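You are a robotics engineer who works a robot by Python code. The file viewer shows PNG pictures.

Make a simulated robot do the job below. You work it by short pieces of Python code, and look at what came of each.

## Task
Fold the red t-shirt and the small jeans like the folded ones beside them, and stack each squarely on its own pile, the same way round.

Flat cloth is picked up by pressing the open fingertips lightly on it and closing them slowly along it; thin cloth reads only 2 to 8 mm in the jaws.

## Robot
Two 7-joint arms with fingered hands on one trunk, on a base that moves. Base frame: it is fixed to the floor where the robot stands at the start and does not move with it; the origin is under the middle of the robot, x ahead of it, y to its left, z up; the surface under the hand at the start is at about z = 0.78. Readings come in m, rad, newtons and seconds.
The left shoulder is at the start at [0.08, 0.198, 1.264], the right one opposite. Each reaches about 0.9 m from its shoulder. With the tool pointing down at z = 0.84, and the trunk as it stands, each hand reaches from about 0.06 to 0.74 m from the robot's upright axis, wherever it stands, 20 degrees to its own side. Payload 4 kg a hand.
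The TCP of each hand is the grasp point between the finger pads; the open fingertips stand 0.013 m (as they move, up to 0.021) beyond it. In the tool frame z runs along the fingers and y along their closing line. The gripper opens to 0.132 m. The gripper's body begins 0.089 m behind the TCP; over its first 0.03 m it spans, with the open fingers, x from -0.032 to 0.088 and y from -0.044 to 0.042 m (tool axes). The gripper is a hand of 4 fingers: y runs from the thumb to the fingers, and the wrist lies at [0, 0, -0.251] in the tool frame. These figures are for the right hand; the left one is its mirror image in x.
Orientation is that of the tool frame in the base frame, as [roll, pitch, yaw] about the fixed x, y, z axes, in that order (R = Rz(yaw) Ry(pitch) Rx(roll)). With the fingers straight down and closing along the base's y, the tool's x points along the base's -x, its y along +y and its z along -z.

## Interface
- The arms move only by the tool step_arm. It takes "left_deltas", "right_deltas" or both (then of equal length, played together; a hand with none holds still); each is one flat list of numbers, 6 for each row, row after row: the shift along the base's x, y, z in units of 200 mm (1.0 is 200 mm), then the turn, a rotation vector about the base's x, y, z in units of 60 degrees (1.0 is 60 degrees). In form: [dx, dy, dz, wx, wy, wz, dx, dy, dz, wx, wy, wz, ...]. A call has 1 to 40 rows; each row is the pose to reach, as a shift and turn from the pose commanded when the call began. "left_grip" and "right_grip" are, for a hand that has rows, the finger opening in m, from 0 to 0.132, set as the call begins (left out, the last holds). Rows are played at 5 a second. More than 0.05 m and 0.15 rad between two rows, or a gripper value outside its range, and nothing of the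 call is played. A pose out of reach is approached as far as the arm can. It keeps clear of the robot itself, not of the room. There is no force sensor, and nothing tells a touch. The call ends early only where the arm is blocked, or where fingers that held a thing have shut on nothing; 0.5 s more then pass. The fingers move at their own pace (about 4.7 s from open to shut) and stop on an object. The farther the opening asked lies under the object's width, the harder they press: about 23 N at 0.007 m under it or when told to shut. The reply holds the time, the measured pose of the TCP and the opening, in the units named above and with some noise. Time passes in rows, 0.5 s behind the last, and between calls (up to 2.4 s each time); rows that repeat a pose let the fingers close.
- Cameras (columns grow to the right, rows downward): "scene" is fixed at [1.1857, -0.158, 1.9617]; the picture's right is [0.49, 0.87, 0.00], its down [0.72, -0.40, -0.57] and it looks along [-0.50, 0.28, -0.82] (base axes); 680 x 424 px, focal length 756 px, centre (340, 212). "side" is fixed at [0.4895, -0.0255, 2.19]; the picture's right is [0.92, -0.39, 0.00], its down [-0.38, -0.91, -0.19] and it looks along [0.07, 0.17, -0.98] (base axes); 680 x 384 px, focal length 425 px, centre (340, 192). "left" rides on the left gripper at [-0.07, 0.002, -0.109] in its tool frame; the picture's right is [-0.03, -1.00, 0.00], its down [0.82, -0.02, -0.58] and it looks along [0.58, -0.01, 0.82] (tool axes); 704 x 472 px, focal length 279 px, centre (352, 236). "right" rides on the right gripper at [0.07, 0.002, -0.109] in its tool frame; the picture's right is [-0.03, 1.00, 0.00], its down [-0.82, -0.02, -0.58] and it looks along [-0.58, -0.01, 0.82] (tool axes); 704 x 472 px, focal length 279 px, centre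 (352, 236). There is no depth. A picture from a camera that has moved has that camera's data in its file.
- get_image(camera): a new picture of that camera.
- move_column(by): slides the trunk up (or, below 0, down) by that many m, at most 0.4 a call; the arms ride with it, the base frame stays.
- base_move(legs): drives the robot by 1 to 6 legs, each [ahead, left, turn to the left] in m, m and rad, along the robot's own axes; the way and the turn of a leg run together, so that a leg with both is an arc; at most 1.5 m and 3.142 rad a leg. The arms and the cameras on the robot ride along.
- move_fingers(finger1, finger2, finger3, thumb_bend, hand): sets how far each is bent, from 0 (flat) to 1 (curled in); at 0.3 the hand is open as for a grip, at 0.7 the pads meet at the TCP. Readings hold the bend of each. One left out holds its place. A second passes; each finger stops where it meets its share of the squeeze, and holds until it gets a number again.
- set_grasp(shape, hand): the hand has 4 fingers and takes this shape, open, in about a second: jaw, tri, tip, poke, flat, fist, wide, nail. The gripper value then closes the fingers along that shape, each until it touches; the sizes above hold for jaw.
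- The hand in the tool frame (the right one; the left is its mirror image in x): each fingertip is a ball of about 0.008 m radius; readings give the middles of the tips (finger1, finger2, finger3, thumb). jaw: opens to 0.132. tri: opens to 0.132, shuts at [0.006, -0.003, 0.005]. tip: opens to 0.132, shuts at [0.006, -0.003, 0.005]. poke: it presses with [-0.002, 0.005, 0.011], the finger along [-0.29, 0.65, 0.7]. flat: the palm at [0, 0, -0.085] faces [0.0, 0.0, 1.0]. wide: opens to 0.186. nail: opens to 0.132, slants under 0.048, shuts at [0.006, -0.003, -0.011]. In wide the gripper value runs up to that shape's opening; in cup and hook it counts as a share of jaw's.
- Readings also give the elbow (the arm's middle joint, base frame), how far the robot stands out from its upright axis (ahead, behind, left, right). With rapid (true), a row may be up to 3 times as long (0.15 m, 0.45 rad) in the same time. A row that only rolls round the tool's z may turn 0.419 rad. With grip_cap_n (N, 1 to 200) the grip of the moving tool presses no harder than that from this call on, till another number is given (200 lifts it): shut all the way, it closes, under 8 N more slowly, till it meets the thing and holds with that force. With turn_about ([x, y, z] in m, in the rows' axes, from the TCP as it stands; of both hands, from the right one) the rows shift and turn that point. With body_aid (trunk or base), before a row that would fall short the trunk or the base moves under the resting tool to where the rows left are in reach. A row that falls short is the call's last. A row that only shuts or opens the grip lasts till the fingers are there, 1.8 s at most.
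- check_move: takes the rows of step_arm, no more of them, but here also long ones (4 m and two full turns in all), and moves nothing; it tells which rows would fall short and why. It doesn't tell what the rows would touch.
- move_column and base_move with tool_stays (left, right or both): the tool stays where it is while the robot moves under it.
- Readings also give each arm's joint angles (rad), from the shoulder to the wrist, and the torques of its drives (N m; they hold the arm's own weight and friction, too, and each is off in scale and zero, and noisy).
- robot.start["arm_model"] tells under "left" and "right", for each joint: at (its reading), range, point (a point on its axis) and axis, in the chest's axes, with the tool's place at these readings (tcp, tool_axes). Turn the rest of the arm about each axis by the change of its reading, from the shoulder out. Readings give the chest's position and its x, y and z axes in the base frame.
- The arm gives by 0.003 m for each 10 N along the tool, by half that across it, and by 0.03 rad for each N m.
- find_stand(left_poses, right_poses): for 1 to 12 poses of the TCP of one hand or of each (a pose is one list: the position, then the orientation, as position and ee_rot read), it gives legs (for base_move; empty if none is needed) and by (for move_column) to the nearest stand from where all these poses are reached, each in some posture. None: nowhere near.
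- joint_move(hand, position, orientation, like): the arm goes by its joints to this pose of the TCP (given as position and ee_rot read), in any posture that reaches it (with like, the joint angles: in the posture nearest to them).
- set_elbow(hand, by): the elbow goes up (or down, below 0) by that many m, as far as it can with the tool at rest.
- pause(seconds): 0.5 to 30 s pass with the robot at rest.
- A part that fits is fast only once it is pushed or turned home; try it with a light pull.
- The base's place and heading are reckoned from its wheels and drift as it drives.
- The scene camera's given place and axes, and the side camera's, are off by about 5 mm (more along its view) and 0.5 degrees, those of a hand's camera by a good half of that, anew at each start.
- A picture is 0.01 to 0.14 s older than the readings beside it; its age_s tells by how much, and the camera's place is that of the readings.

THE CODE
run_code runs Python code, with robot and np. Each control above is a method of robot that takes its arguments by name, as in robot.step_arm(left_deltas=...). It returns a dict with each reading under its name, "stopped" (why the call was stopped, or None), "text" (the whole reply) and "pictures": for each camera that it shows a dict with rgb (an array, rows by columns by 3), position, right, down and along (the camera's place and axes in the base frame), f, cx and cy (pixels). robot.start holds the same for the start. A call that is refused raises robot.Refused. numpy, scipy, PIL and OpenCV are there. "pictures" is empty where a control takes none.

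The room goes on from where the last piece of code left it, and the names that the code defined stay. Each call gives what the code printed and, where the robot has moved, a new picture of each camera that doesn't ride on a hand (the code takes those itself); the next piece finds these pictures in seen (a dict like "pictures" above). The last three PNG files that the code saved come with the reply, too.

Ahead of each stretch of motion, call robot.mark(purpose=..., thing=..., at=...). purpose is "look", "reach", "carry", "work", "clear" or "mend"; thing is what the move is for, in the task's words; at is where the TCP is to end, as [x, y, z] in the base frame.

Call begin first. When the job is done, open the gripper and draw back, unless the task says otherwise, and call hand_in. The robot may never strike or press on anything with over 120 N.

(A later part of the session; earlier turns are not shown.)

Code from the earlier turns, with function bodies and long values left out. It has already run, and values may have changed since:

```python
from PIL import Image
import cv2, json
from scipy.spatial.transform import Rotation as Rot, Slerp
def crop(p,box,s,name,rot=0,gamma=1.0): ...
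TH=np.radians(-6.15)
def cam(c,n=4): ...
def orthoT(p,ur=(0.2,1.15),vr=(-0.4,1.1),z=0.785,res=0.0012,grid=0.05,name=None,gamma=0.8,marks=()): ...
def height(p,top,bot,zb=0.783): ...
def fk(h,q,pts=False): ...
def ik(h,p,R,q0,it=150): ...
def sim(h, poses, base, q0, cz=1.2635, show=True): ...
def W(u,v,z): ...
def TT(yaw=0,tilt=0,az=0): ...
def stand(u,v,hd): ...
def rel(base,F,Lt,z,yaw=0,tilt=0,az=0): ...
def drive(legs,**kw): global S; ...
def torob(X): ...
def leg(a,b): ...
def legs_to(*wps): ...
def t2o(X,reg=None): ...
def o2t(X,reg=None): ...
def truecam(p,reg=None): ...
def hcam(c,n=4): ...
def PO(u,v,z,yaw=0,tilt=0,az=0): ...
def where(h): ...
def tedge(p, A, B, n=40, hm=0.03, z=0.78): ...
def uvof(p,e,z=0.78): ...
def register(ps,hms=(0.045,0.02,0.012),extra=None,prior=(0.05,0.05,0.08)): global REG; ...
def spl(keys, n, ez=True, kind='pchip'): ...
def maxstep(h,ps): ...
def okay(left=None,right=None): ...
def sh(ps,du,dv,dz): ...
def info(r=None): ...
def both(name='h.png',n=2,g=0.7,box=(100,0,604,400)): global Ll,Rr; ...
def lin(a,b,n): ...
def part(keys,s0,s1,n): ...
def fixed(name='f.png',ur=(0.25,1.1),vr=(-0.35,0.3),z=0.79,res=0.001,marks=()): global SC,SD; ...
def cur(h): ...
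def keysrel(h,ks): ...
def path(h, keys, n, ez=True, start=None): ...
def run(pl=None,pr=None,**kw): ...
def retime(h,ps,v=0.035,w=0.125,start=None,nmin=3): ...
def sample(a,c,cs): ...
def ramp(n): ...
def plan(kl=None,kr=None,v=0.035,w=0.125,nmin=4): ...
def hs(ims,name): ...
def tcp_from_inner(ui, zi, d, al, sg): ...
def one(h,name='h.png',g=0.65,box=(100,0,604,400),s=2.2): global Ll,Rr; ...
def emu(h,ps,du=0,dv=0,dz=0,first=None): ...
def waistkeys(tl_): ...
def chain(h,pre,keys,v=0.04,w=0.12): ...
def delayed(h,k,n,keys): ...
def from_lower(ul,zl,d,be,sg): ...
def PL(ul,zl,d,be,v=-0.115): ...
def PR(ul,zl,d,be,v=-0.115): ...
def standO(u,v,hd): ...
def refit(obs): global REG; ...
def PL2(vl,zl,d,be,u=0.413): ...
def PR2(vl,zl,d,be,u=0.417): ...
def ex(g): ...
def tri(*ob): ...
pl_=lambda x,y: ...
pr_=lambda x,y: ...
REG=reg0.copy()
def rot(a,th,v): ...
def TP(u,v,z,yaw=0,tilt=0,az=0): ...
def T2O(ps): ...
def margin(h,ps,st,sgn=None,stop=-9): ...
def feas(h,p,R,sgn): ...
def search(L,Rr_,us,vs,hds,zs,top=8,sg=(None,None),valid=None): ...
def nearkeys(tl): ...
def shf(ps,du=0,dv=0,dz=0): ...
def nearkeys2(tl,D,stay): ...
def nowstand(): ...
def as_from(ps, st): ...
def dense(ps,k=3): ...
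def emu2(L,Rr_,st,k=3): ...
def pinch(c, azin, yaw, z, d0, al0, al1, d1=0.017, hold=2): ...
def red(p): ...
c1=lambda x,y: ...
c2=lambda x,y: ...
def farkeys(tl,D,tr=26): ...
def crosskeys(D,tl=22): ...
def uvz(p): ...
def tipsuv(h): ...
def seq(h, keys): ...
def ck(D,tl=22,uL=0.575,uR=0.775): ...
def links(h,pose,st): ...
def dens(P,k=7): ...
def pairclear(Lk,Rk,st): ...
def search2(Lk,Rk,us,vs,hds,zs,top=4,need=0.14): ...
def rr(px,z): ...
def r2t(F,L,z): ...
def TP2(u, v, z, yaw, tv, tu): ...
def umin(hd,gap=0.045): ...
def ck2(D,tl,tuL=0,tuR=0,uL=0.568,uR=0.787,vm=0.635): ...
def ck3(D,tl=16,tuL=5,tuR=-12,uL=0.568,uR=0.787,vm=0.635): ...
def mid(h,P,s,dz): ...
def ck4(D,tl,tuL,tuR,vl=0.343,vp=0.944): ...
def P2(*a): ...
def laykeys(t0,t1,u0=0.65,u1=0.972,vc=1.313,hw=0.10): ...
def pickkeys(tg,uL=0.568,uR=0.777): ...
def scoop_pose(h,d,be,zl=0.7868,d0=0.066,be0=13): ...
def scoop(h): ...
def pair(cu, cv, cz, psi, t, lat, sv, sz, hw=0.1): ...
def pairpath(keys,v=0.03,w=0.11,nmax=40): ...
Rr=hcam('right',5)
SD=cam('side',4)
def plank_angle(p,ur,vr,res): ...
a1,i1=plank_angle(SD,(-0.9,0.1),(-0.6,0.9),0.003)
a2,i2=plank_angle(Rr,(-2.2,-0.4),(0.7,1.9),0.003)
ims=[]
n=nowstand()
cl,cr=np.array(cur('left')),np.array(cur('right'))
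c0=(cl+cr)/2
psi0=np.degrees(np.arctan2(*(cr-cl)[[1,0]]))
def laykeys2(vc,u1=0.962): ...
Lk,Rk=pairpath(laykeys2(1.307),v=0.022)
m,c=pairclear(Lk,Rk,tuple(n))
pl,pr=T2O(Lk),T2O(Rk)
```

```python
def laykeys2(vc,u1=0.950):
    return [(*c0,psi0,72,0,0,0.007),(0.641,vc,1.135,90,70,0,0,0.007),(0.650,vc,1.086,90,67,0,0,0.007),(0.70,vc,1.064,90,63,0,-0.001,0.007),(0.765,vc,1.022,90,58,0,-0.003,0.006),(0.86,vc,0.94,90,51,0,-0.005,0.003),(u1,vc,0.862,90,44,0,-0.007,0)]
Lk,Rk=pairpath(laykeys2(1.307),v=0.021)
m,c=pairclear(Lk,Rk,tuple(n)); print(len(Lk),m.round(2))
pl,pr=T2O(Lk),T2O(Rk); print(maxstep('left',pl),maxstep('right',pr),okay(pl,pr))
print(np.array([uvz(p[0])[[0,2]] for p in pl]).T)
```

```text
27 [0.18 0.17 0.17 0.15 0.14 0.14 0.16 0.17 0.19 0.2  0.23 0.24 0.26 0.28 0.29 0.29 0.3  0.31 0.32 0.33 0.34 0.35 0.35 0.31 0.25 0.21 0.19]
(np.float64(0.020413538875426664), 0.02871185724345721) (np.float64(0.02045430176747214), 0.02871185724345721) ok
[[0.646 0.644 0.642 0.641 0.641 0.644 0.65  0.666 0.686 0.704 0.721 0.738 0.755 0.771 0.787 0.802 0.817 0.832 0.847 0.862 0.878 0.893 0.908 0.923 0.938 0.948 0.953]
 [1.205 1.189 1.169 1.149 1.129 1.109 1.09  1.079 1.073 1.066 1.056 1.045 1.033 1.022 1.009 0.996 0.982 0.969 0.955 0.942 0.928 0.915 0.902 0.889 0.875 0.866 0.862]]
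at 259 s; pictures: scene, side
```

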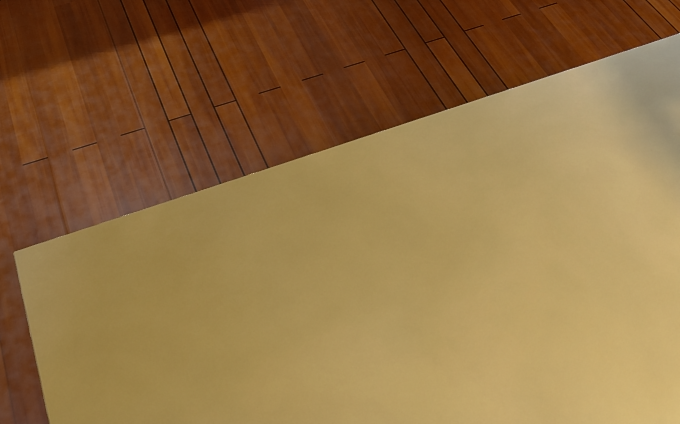

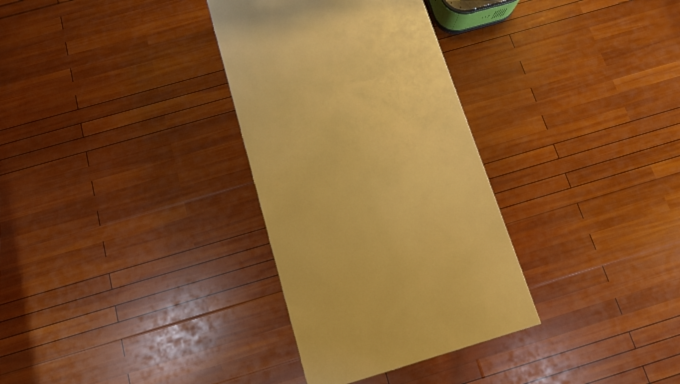

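```python
K=laykeys2(1.307)
Lk,Rk=pairpath(K[:4]+[(0.785,1.307,1.006,90,56.5,0,-0.003,0.005)],v=0.021)
pl,pr=T2O(Lk),T2O(Rk)
robot.mark(purpose='carry',thing='red t-shirt',at=[float(x) for x in PO(0.965,1.207,0.85)[0]])
r=run(pl,pr)
Ll=hcam('left',4); Rr=hcam('right',4)
crop(Rr,(330,0,704,440),3,'r.png',-90,0.6)
crop(Ll,(330,0,704,440),2,'l.png',-90,0.6)
```

```text
left [0.7873 1.2059 1.0093] dev [ 0.0007 -0.0011  0.0008] w 0.0062 q [-0.18  0.25  0.92  0.83  0.15 -1.22  0.54] tq [15.06, 15.24, 6.79] elb 1.053
right [0.7842 1.4061 1.0043] dev [ 0.0006 -0.0009  0.0008] w 0.0052 q [-0.21  0.31  0.83  0.87  2.61  1.22 -0.12] tq [19.71, 13.18, 7.61] elb 1.048
at 264 s; pictures: scene, side, r.png, l.png
```

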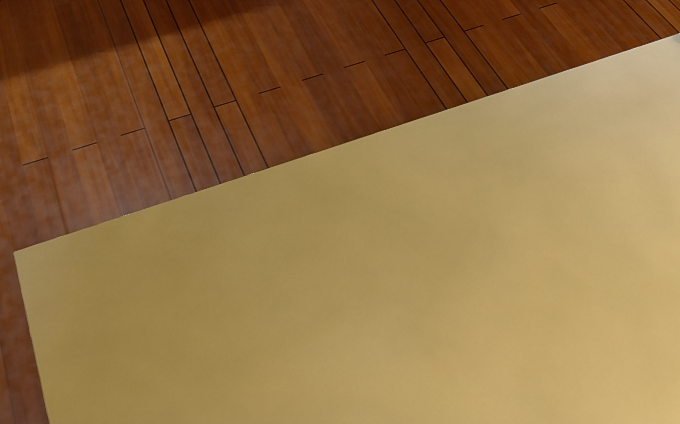

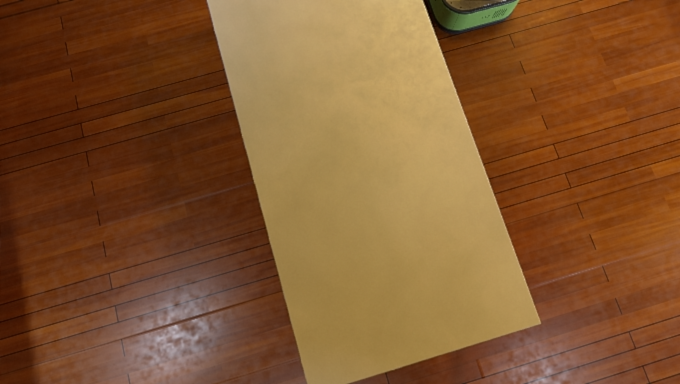

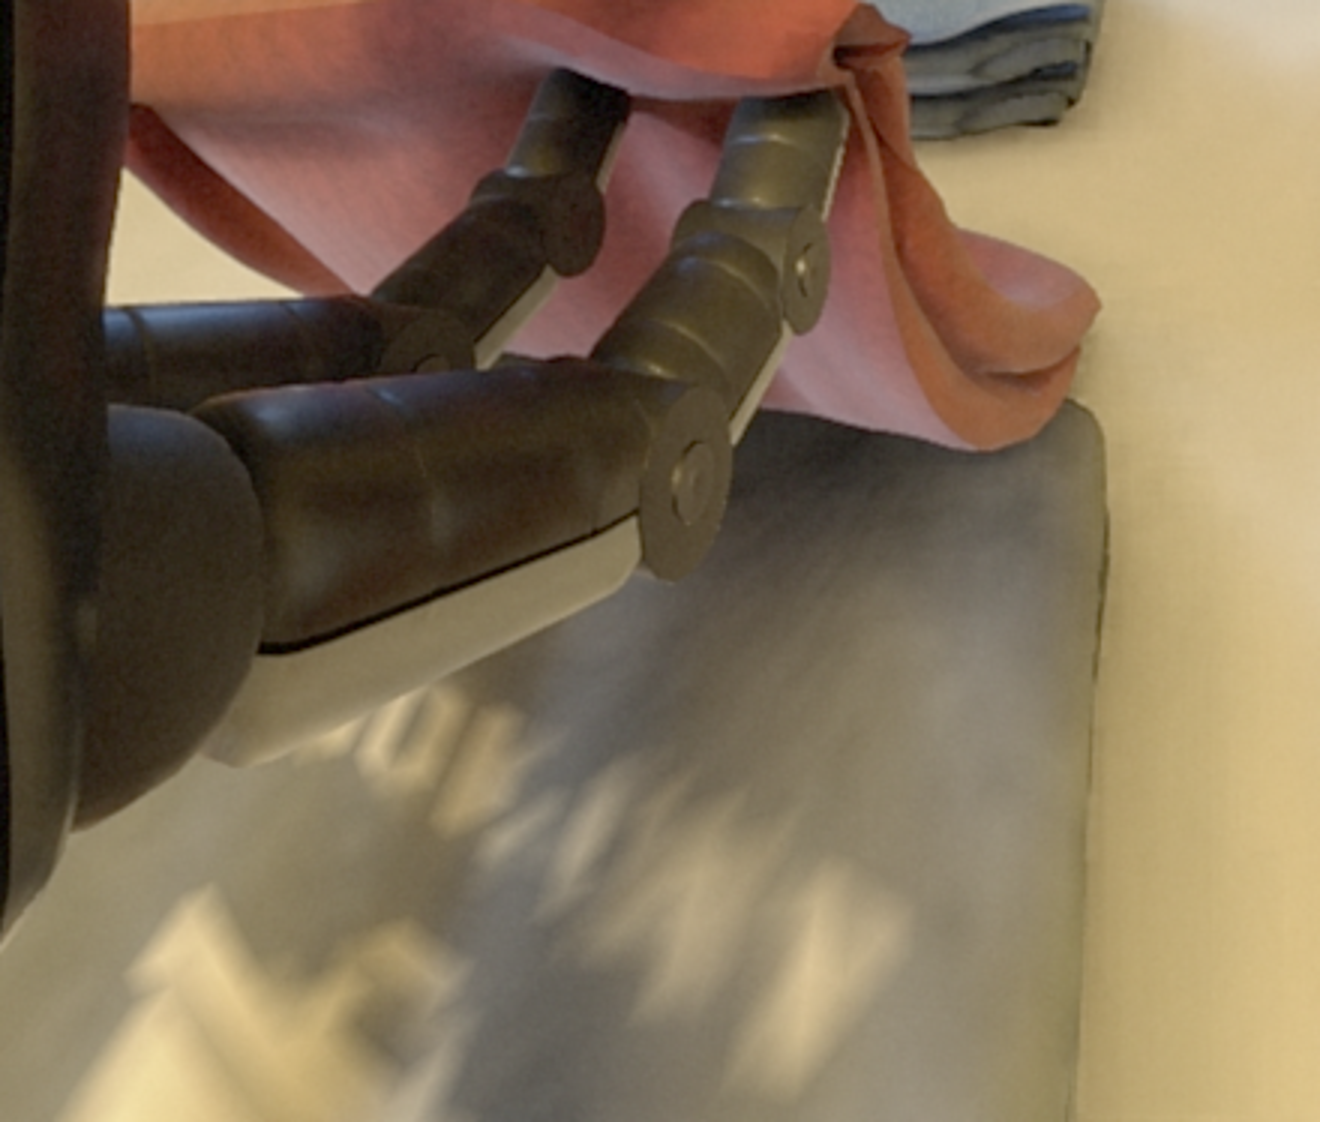

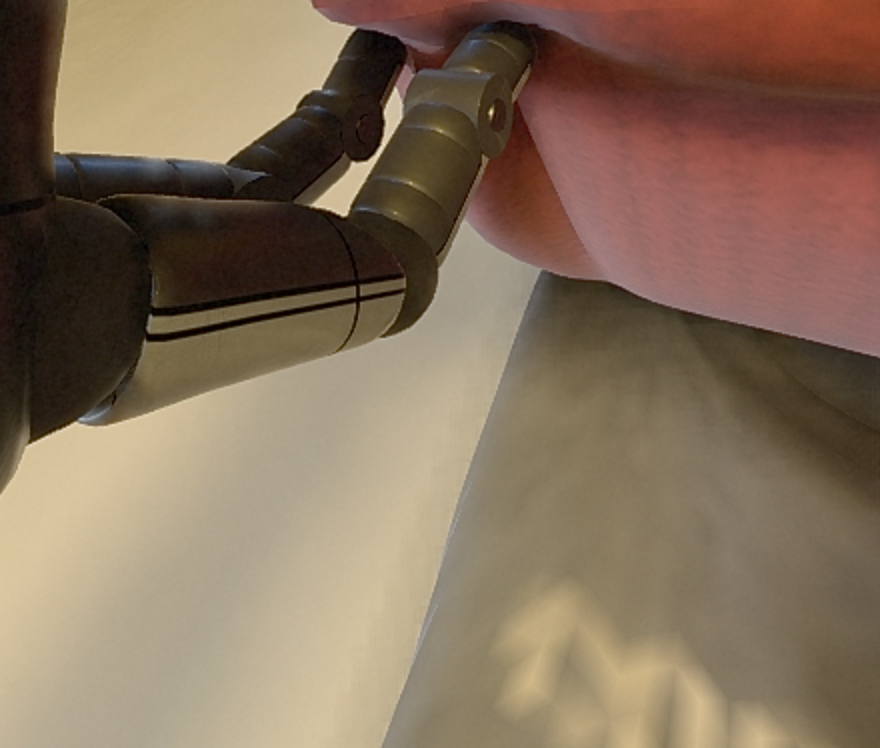

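```python
a=orthoT(Ll,ur=(0.55,1.05),vr=(1.05,1.55),z=0.81,res=0.0007,grid=0.02,gamma=0.7)
b=orthoT(Rr,ur=(0.55,1.05),vr=(1.05,1.55),z=0.81,res=0.0007,grid=0.02,gamma=0.7)
hs([b,a],'o.png'); print(uvz(t2o(Ll['position'])),uvz(t2o(Rr['position'])))
```

```text
[0.878 1.277 1.069] [0.879 1.475 1.062]
at 264 s; pictures: o.png
```

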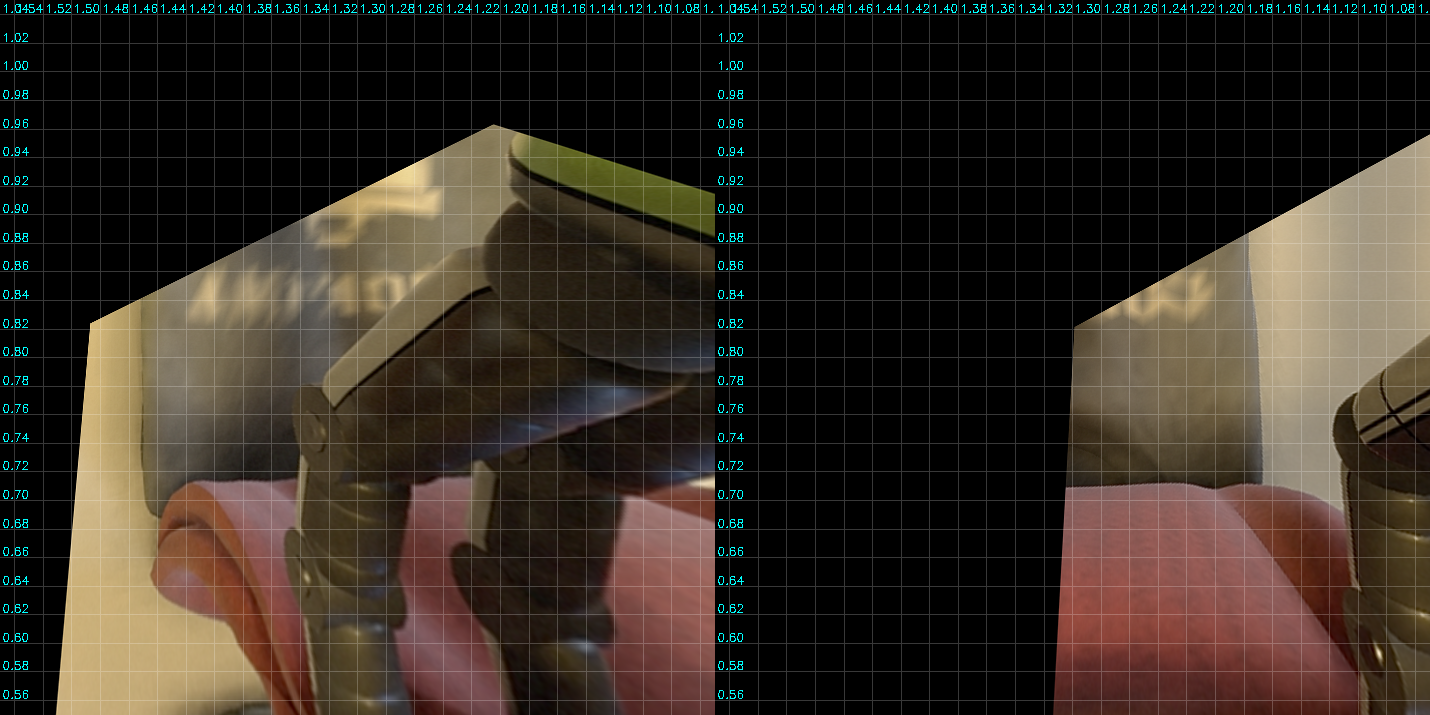

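```python
def redmask(im):
    im=im.astype(float); return (im[...,0]>1.45*im[...,1])&(im[...,0]>70)
res=0.001; ur=(0.30,0.75); vr=(0.3,1.5)
A=orthoT(Ll,ur=ur,vr=vr,z=0.81,res=res,grid=0,gamma=1); B=orthoT(Rr,ur=ur,vr=vr,z=0.81,res=res,grid=0,gamma=1)
Image.fromarray(np.vstack([orthoT(p,ur=ur,vr=vr,z=0.81,res=res,grid=0.05,gamma=0.65) for p in (Ll,Rr)])).save('o.png')
cl_=uvz(t2o(Ll['position'])); cr_=uvz(t2o(Rr['position']))
mA,mB=redmask(A),redmask(B)
for u in np.arange(0.705,0.3,-0.015):
    i=int((ur[1]-u)/res); a=np.nonzero(mA[i])[0]; b=np.nonzero(mB[i])[0]
    if len(a)==0 or len(b)==0: continue
    va=vr[1]-a.max()*res; vb=vr[1]-b.max()*res
    t=(cr_[1]-cl_[1])/((va-cl_[1])-(vb-cr_[1]))
    print(round(u,3),round(va,3),round(vb,3),'->',np.round([cl_[0]+t*(u-cl_[0]),cl_[1]+t*(va-cl_[1]),cl_[2]+t*(0.81-cl_[2])],3))
```

```text
0.705 1.141 1.035 -> [0.765 1.188 0.9  ]
0.69 1.115 0.955 -> [0.774 1.187 0.926]
0.675 1.108 0.893 -> [0.781 1.196 0.945]
0.66 1.105 0.837 -> [0.785 1.204 0.959]
0.645 1.104 0.785 -> [0.789 1.211 0.97 ]
0.63 0.43 0.729 -> [1.364 2.937 1.577]
0.615 1.128 0.832 -> [0.773 1.217 0.965]
0.6 1.121 0.789 -> [0.774 1.219 0.972]
0.585 0.996 0.747 -> [0.748 1.153 0.954]
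0.57 0.981 0.737 -> [0.74  1.144 0.953]
0.555 0.977 0.916 -> [0.631 1.048 0.871]
0.51 0.968 0.516 -> [0.766 1.183 0.99 ]
0.495 1.166 0.488 -> [0.791 1.252 1.01 ]
0.48 0.902 0.462 -> [0.754 1.161 0.989]
0.465 0.831 0.435 -> [0.74  1.128 0.983]
0.45 0.796 0.409 -> [0.733 1.114 0.981]
0.435 0.769 0.382 -> [0.728 1.105 0.981]
0.42 0.749 0.355 -> [0.725 1.1   0.982]
0.405 0.728 0.327 -> [0.722 1.096 0.983]
0.39 0.709 0.301 -> [0.719 1.091 0.984]
0.375 0.698 0.301 -> [0.711 1.084 0.983]
0.36 0.697 0.301 -> [0.705 1.084 0.983]
0.345 0.339 0.301 -> [0.431 0.49  0.852]
0.33 0.341 0.301 -> [0.422 0.498 0.854]
0.315 0.301 0.301 -> [0.315 0.301 0.81 ]
at 264 s; pictures: o.png
```

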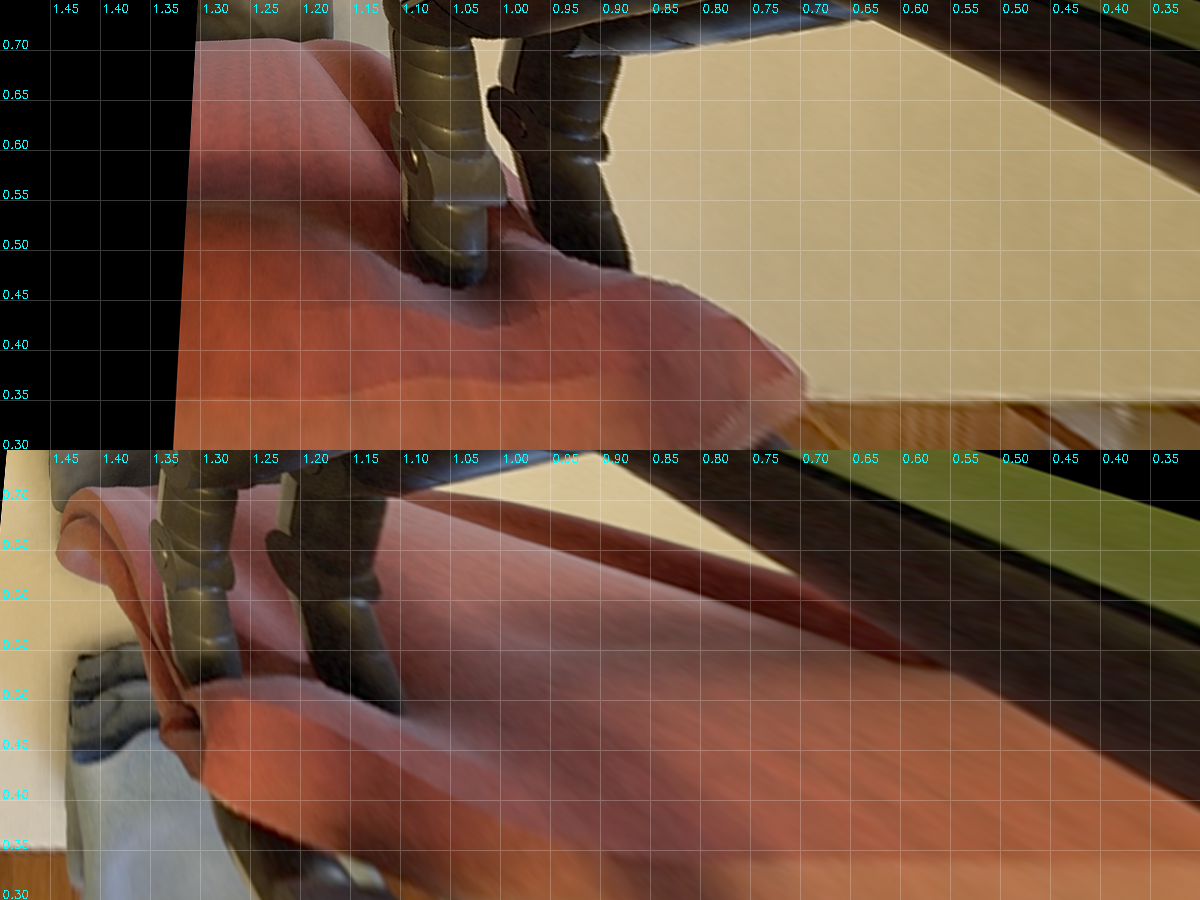

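```python
Lk,Rk=pairpath([(0.785,1.307,1.006,90,56.5,0,-0.003,0.005),(0.865,1.312,0.937,90,50.5,0,-0.005,0.003),(0.950,1.314,0.864,90,44,0,-0.007,0)],v=0.021)
pl,pr=T2O(Lk),T2O(Rk)
r=run(pl,pr)
Ll=hcam('left',4); Rr=hcam('right',4)
im=np.hstack([np.rot90((255*(np.asarray(p['rgb'])[:420,120:]/255)**0.65).astype(np.uint8),-1) for p in (Ll,Rr)])
Image.fromarray(im).resize((int(im.shape[1]*1.8),int(im.shape[0]*1.8)),Image.LANCZOS).save('h.png')
a=orthoT(Ll,ur=(0.58,1.1),vr=(1.05,1.55),z=0.82,res=0.0007,grid=0.02,gamma=0.7)
b=orthoT(Rr,ur=(0.58,1.1),vr=(1.05,1.55),z=0.82,res=0.0007,grid=0.02,gamma=0.7)
hs([b,a],'o.png'); print(uvz(t2o(Ll['position'])),uvz(t2o(Rr['position'])))
```

```text
left [0.9543 1.2136 0.8651] dev [ 0.0008 -0.0005  0.0011] w 0.006 q [-0.26 -0.34  1.02  1.22  0.18 -1.36  0.67] tq [7.07, 13.84, 6.73] elb 0.984
right [0.9473 1.4135 0.8645] dev [ 0.0008 -0.0005  0.0005] w 0.0052 q [-0.26 -0.3   0.98  1.22  2.57  1.36 -0.13] tq [11.33, 12.22, 7.54] elb 0.982
[1.03  1.285 0.943] [1.028 1.482 0.941]
at 268 s; pictures: scene, side, h.png, o.png
```

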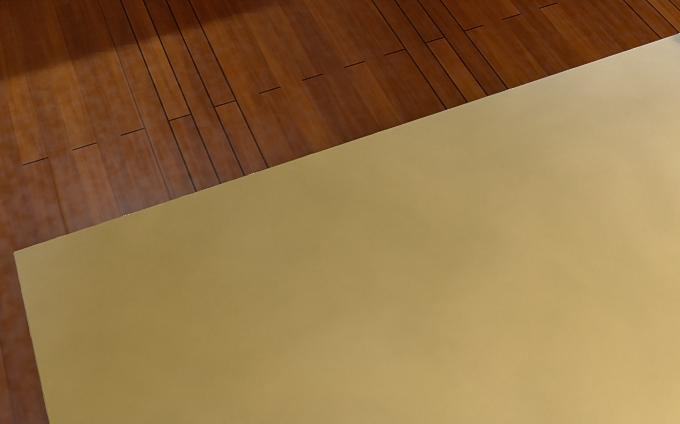

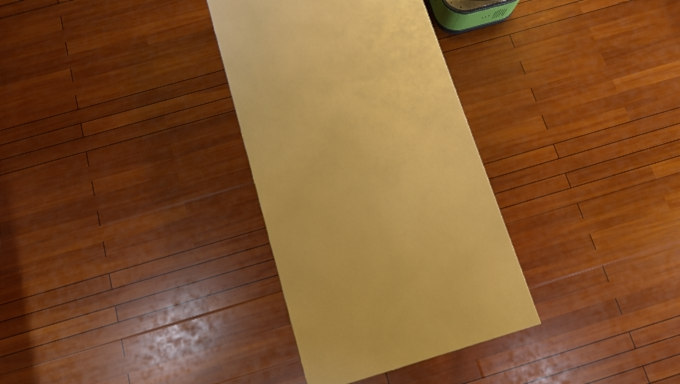

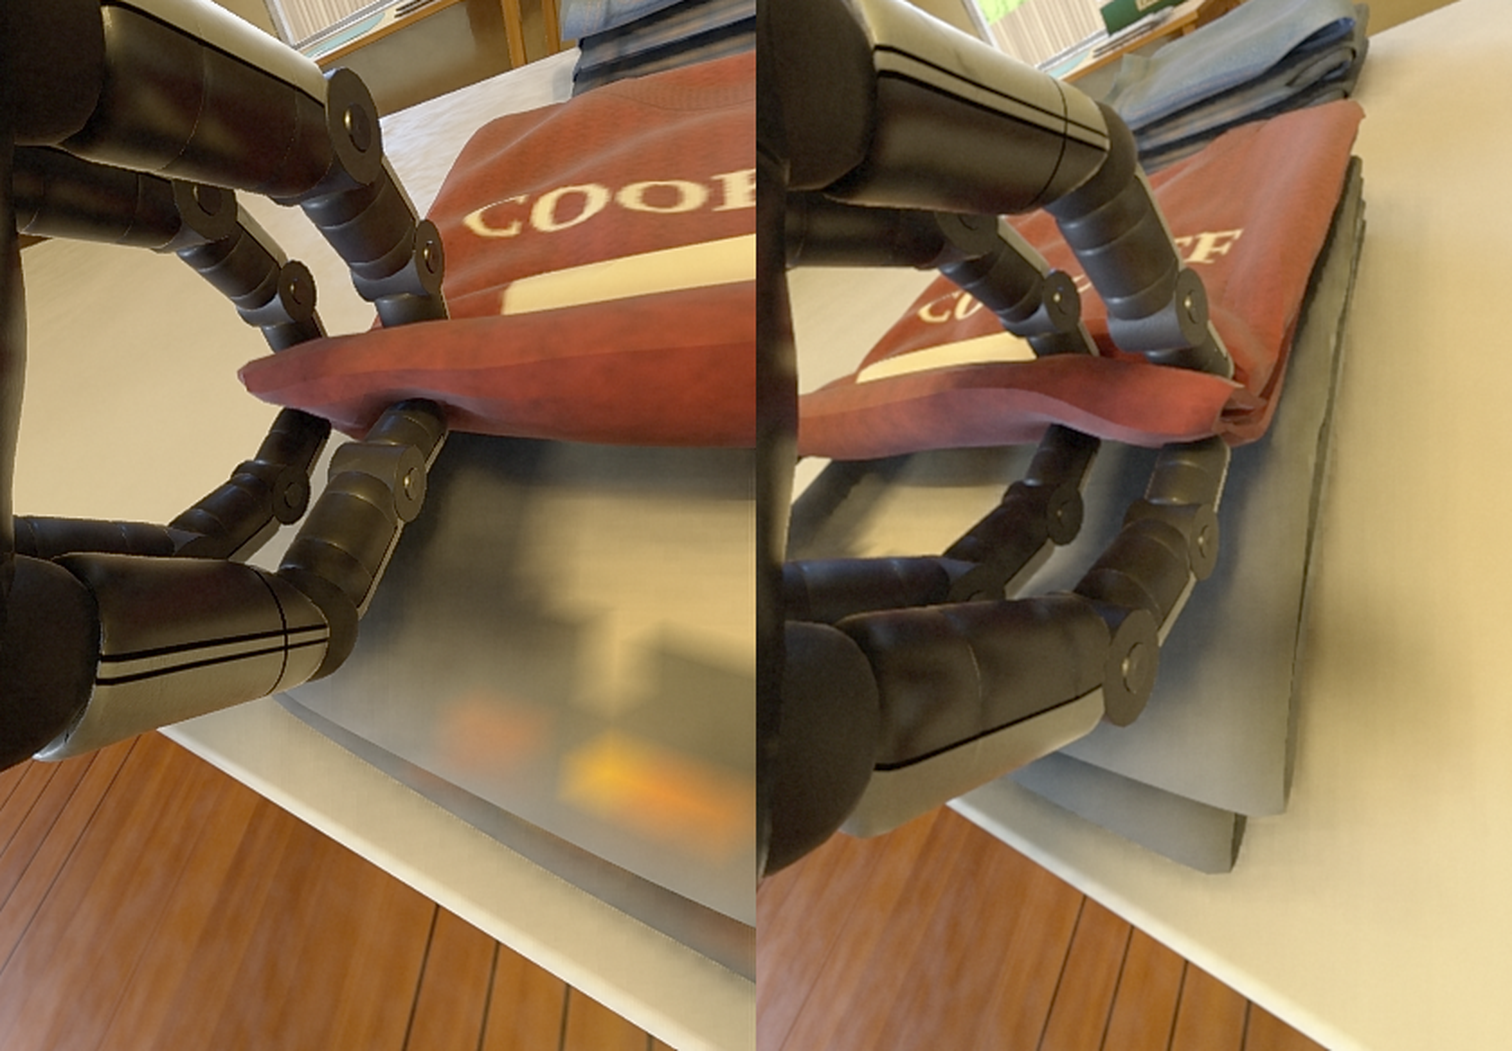

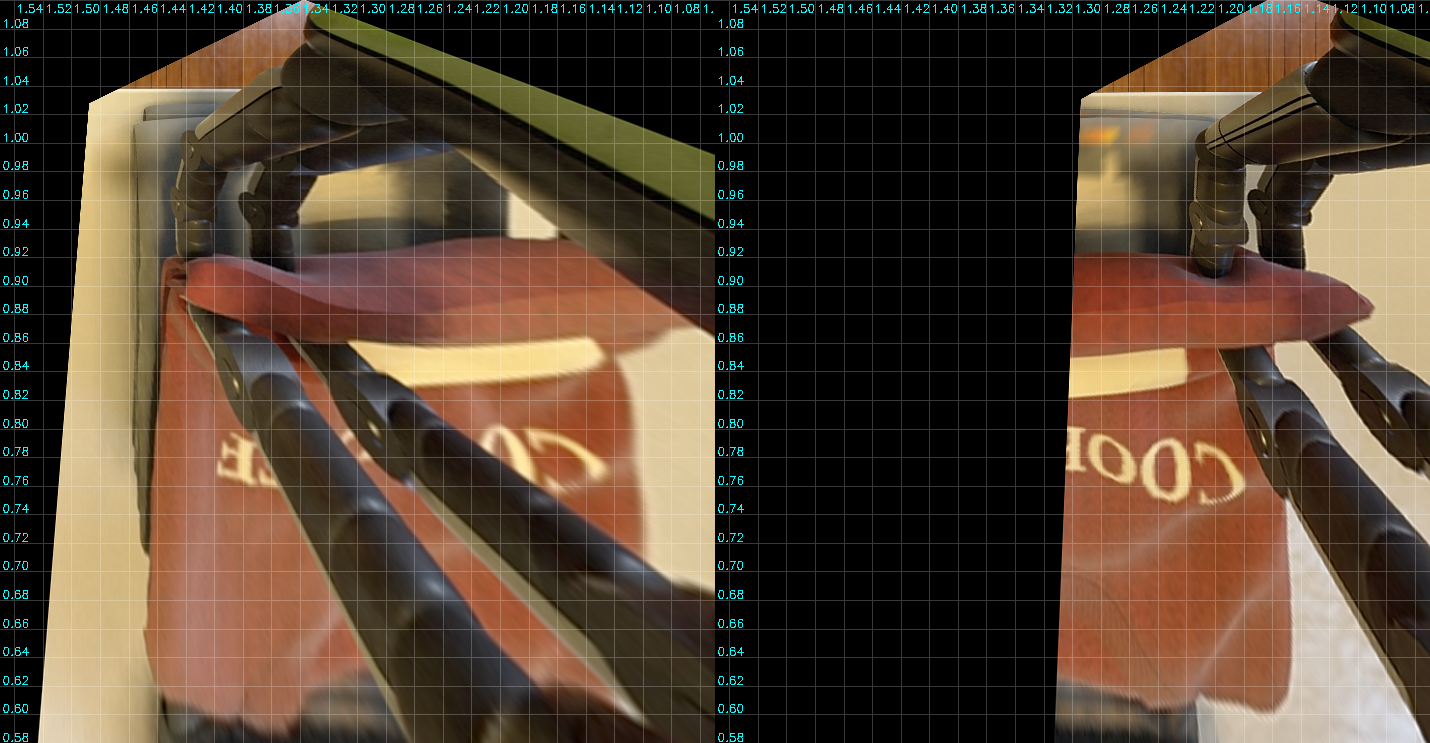

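```python
Lk,Rk=pairpath([(0.950,1.314,0.864,90,44,0,-0.007,0),(0.969,1.323,0.852,90,43,0,-0.006,0)],v=0.008)
pl,pr=T2O(Lk),T2O(Rk); print(len(pl))
r=run(pl,pr)
def look2(z=0.83):
    global Ll,Rr
    Ll=hcam('left',4); Rr=hcam('right',4)
    im=np.hstack([np.rot90((255*(np.asarray(p['rgb'])[:420,60:]/255)**0.65).astype(np.uint8),-1) for p in (Ll,Rr)])
    Image.fromarray(im).resize((int(im.shape[1]*1.7),int(im.shape[0]*1.7)),Image.LANCZOS).save('h.png')
    a=orthoT(Ll,ur=(0.58,1.1),vr=(1.05,1.55),z=z,res=0.0007,grid=0.02,gamma=0.7)
    b=orthoT(Rr,ur=(0.58,1.1),vr=(1.05,1.55),z=z,res=0.0007,grid=0.02,gamma=0.7)
    hs([b,a],'o.png'); print(uvz(t2o(Ll['position'])),uvz(t2o(Rr['position'])))
look2()
print(tipsuv('left').round(4)); print(tipsuv('right').round(4))
```

```text
6
left [0.9725 1.2223 0.8532] dev [ 0.0004 -0.0008  0.0012] w 0.006 q [-0.3  -0.39  1.02  1.25  0.16 -1.36  0.7 ] tq [6.96, 12.78, 6.93] elb 0.98
right [0.966  1.4221 0.8525] dev [-0.     -0.0009  0.0005] w 0.0052 q [-0.24 -0.37  0.98  1.27  2.59  1.36 -0.14] tq [9.02, 10.98, 7.16] elb 0.977
[1.048 1.293 0.932] [1.045 1.492 0.931]
[[0.9601 1.2397 0.8578]
 [0.9621 1.2042 0.8543]
 [0.9773 1.2036 0.8432]
 [0.9762 1.2403 0.845 ]]
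[[0.9699 1.44   0.842 ]
 [0.9689 1.4044 0.8445]
 [0.9534 1.4037 0.8573]
 [0.9559 1.4412 0.8562]]
at 270 s; pictures: scene, side, h.png, o.png
```

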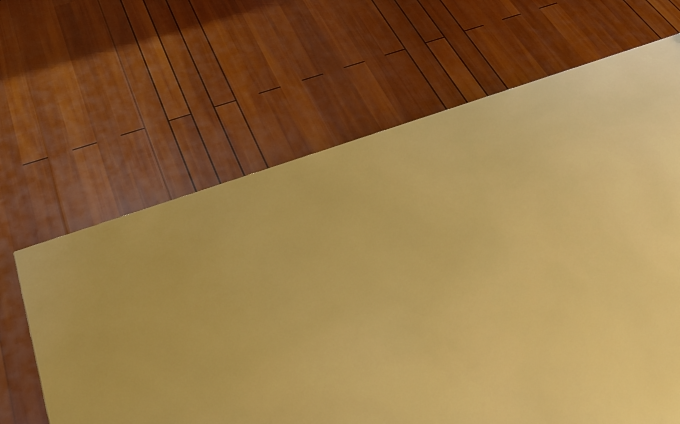

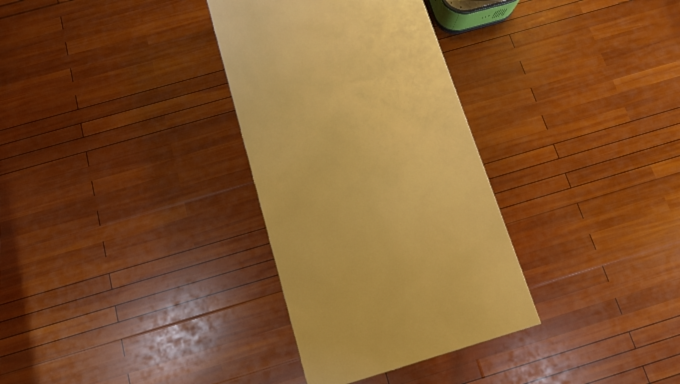

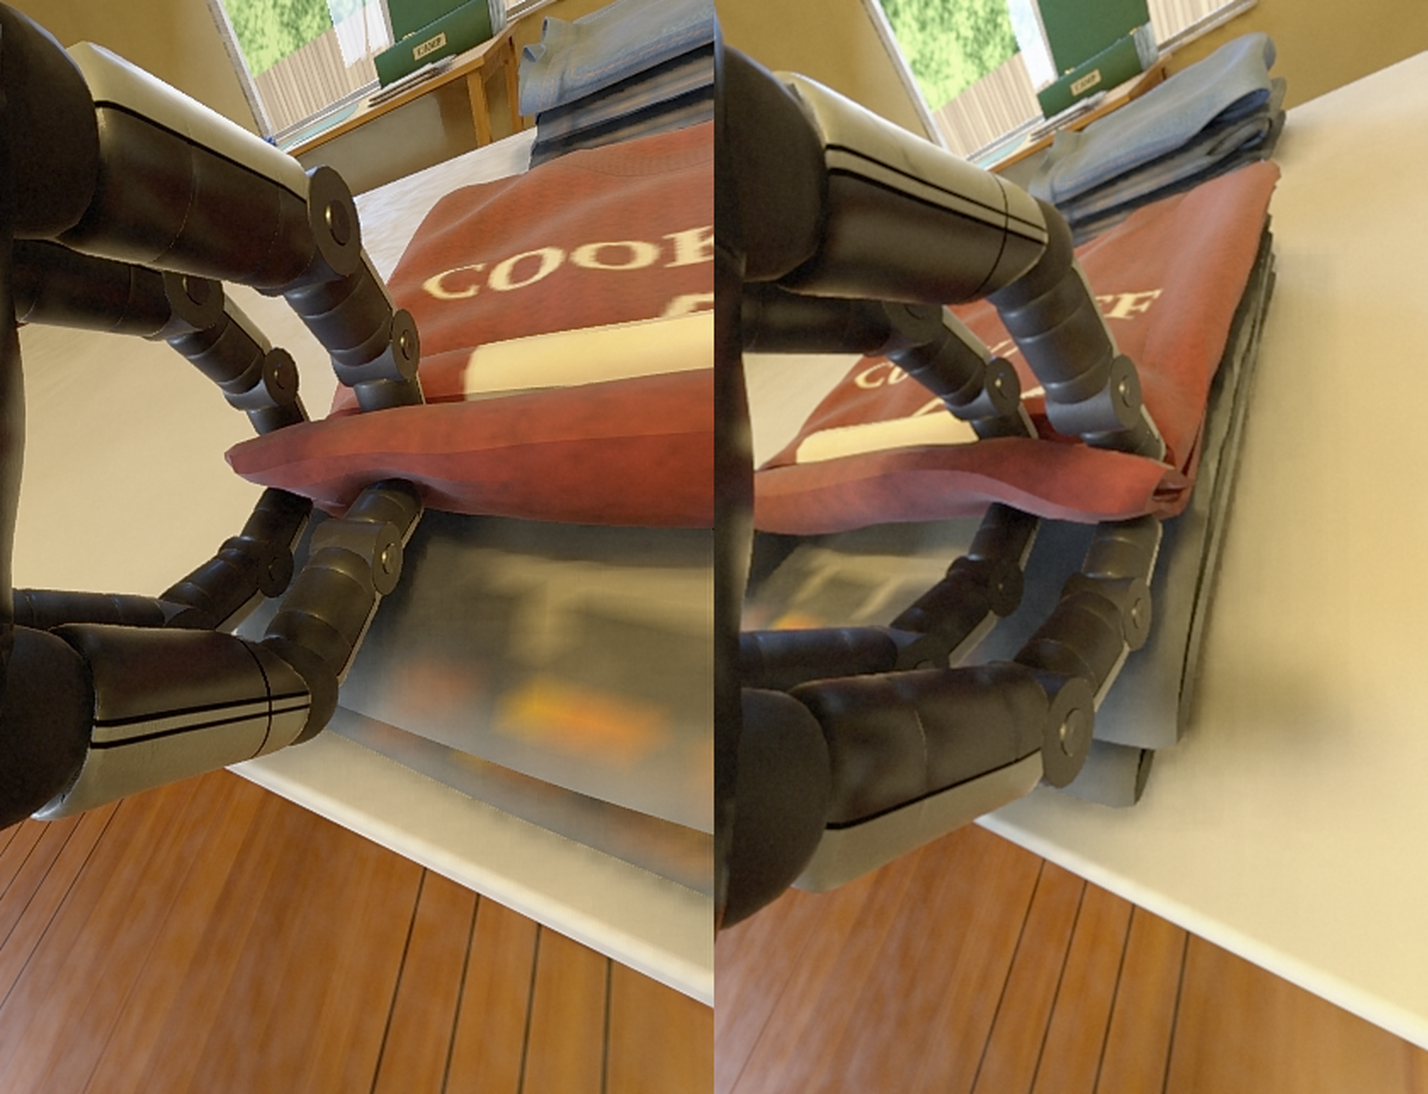

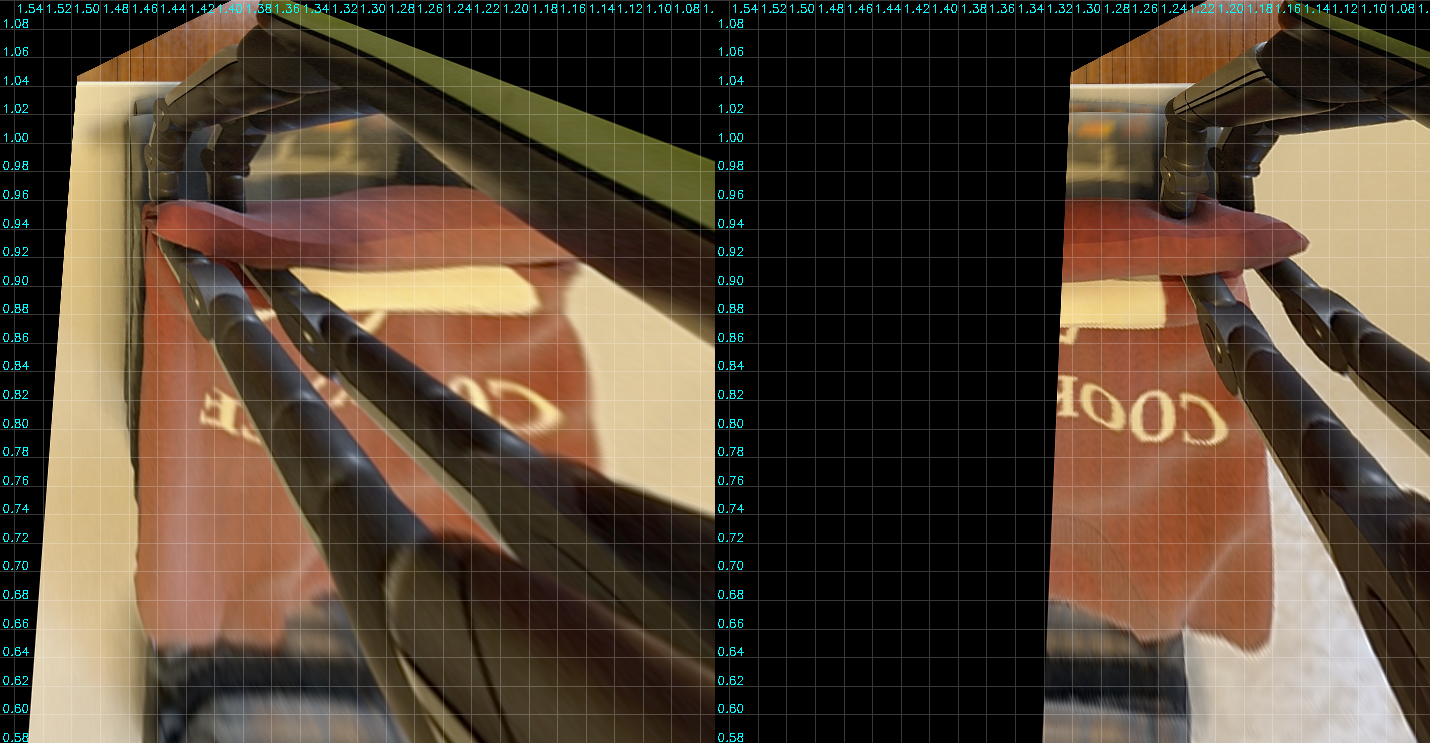

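```python
def rel(h):
    v,yaw,du=(1.223,90,0.003) if h=='left' else (1.423,-90,-0.003)
    def f(ul,zl,d,be):
        c=from_lower(ul,zl,d,be,1); return PO(c[0],v,c[1],yaw,be,180)
    return seq(h,[(3,f(0.984+du,0.836,0.039,41)),(6,f(1.010+du,0.831,0.056,38)),(9,f(1.040,0.834,0.071,34)),(12,f(1.047,0.872,0.076,30)),(17,f(1.03,0.965,0.076,29)),(19,f(1.022,0.985,0.076,29))])
pl,pr=rel('left'),rel('right')
print(np.array([uvz(p[0])[[0,2]] for p in pl]).T)
Lk=[(np.array(uvz(p[0])),Rot.from_euler('z',-(REG[2]+TH))*p[1]) for p in pl]; Rk=[(np.array(uvz(p[0])),Rot.from_euler('z',-(REG[2]+TH))*p[1]) for p in pr]
print(pairclear(Lk,Rk,tuple(nowstand()))[0].round(2),maxstep('left',pl),okay(pl,pr))
```

```text
[[0.972 0.974 0.976 0.98  0.987 0.994 1.001 1.009 1.013 1.015 1.016 1.017 1.015 1.012 1.008 1.003 0.999 0.995 0.991]
 [0.852 0.852 0.853 0.852 0.852 0.852 0.853 0.855 0.858 0.866 0.88  0.895 0.912 0.932 0.953 0.973 0.988 0.999 1.008]]
[0.15 0.15 0.16 0.15 0.13 0.12 0.1  0.07 0.07 0.09 0.11 0.13 0.14 0.16 0.19 0.21 0.23 0.25 0.27] (np.float64(0.02129649383588354), 0.027004808389216026) ok
at 273 s; pictures: scene, side
```

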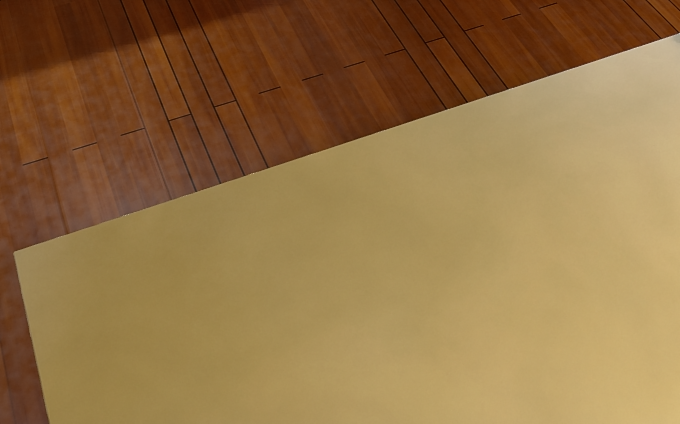

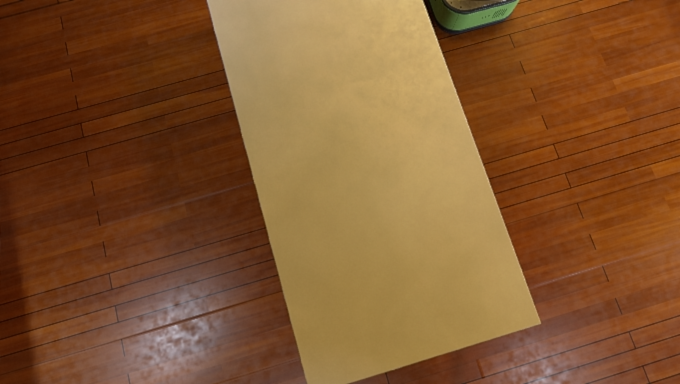

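```python
robot.mark(purpose='clear',thing='red t-shirt',at=[float(x) for x in pl[-1][0]])
r=run(pl,pr,left_grip=0.06,right_grip=0.06)
look2(0.835)
```

```text
left [0.9914 1.2224 1.0081] dev [ 0.0002 -0.0006  0.0003] w 0.0606 q [-0.27 -0.22  1.47  1.    0.64 -2.19  0.99] tq [8.52, 14.47, 6.71] elb 1.065
right [0.9915 1.4226 1.0079] dev [ 0.0002 -0.0004  0.0001] w 0.0606 q [-0.23 -0.23  1.47  1.02  2.26  2.19 -0.6 ] tq [11.28, 11.38, 7.29] elb 1.062
[1.045 1.293 1.103] [1.049 1.492 1.102]
at 278 s; pictures: scene, side, h.png, o.png
```

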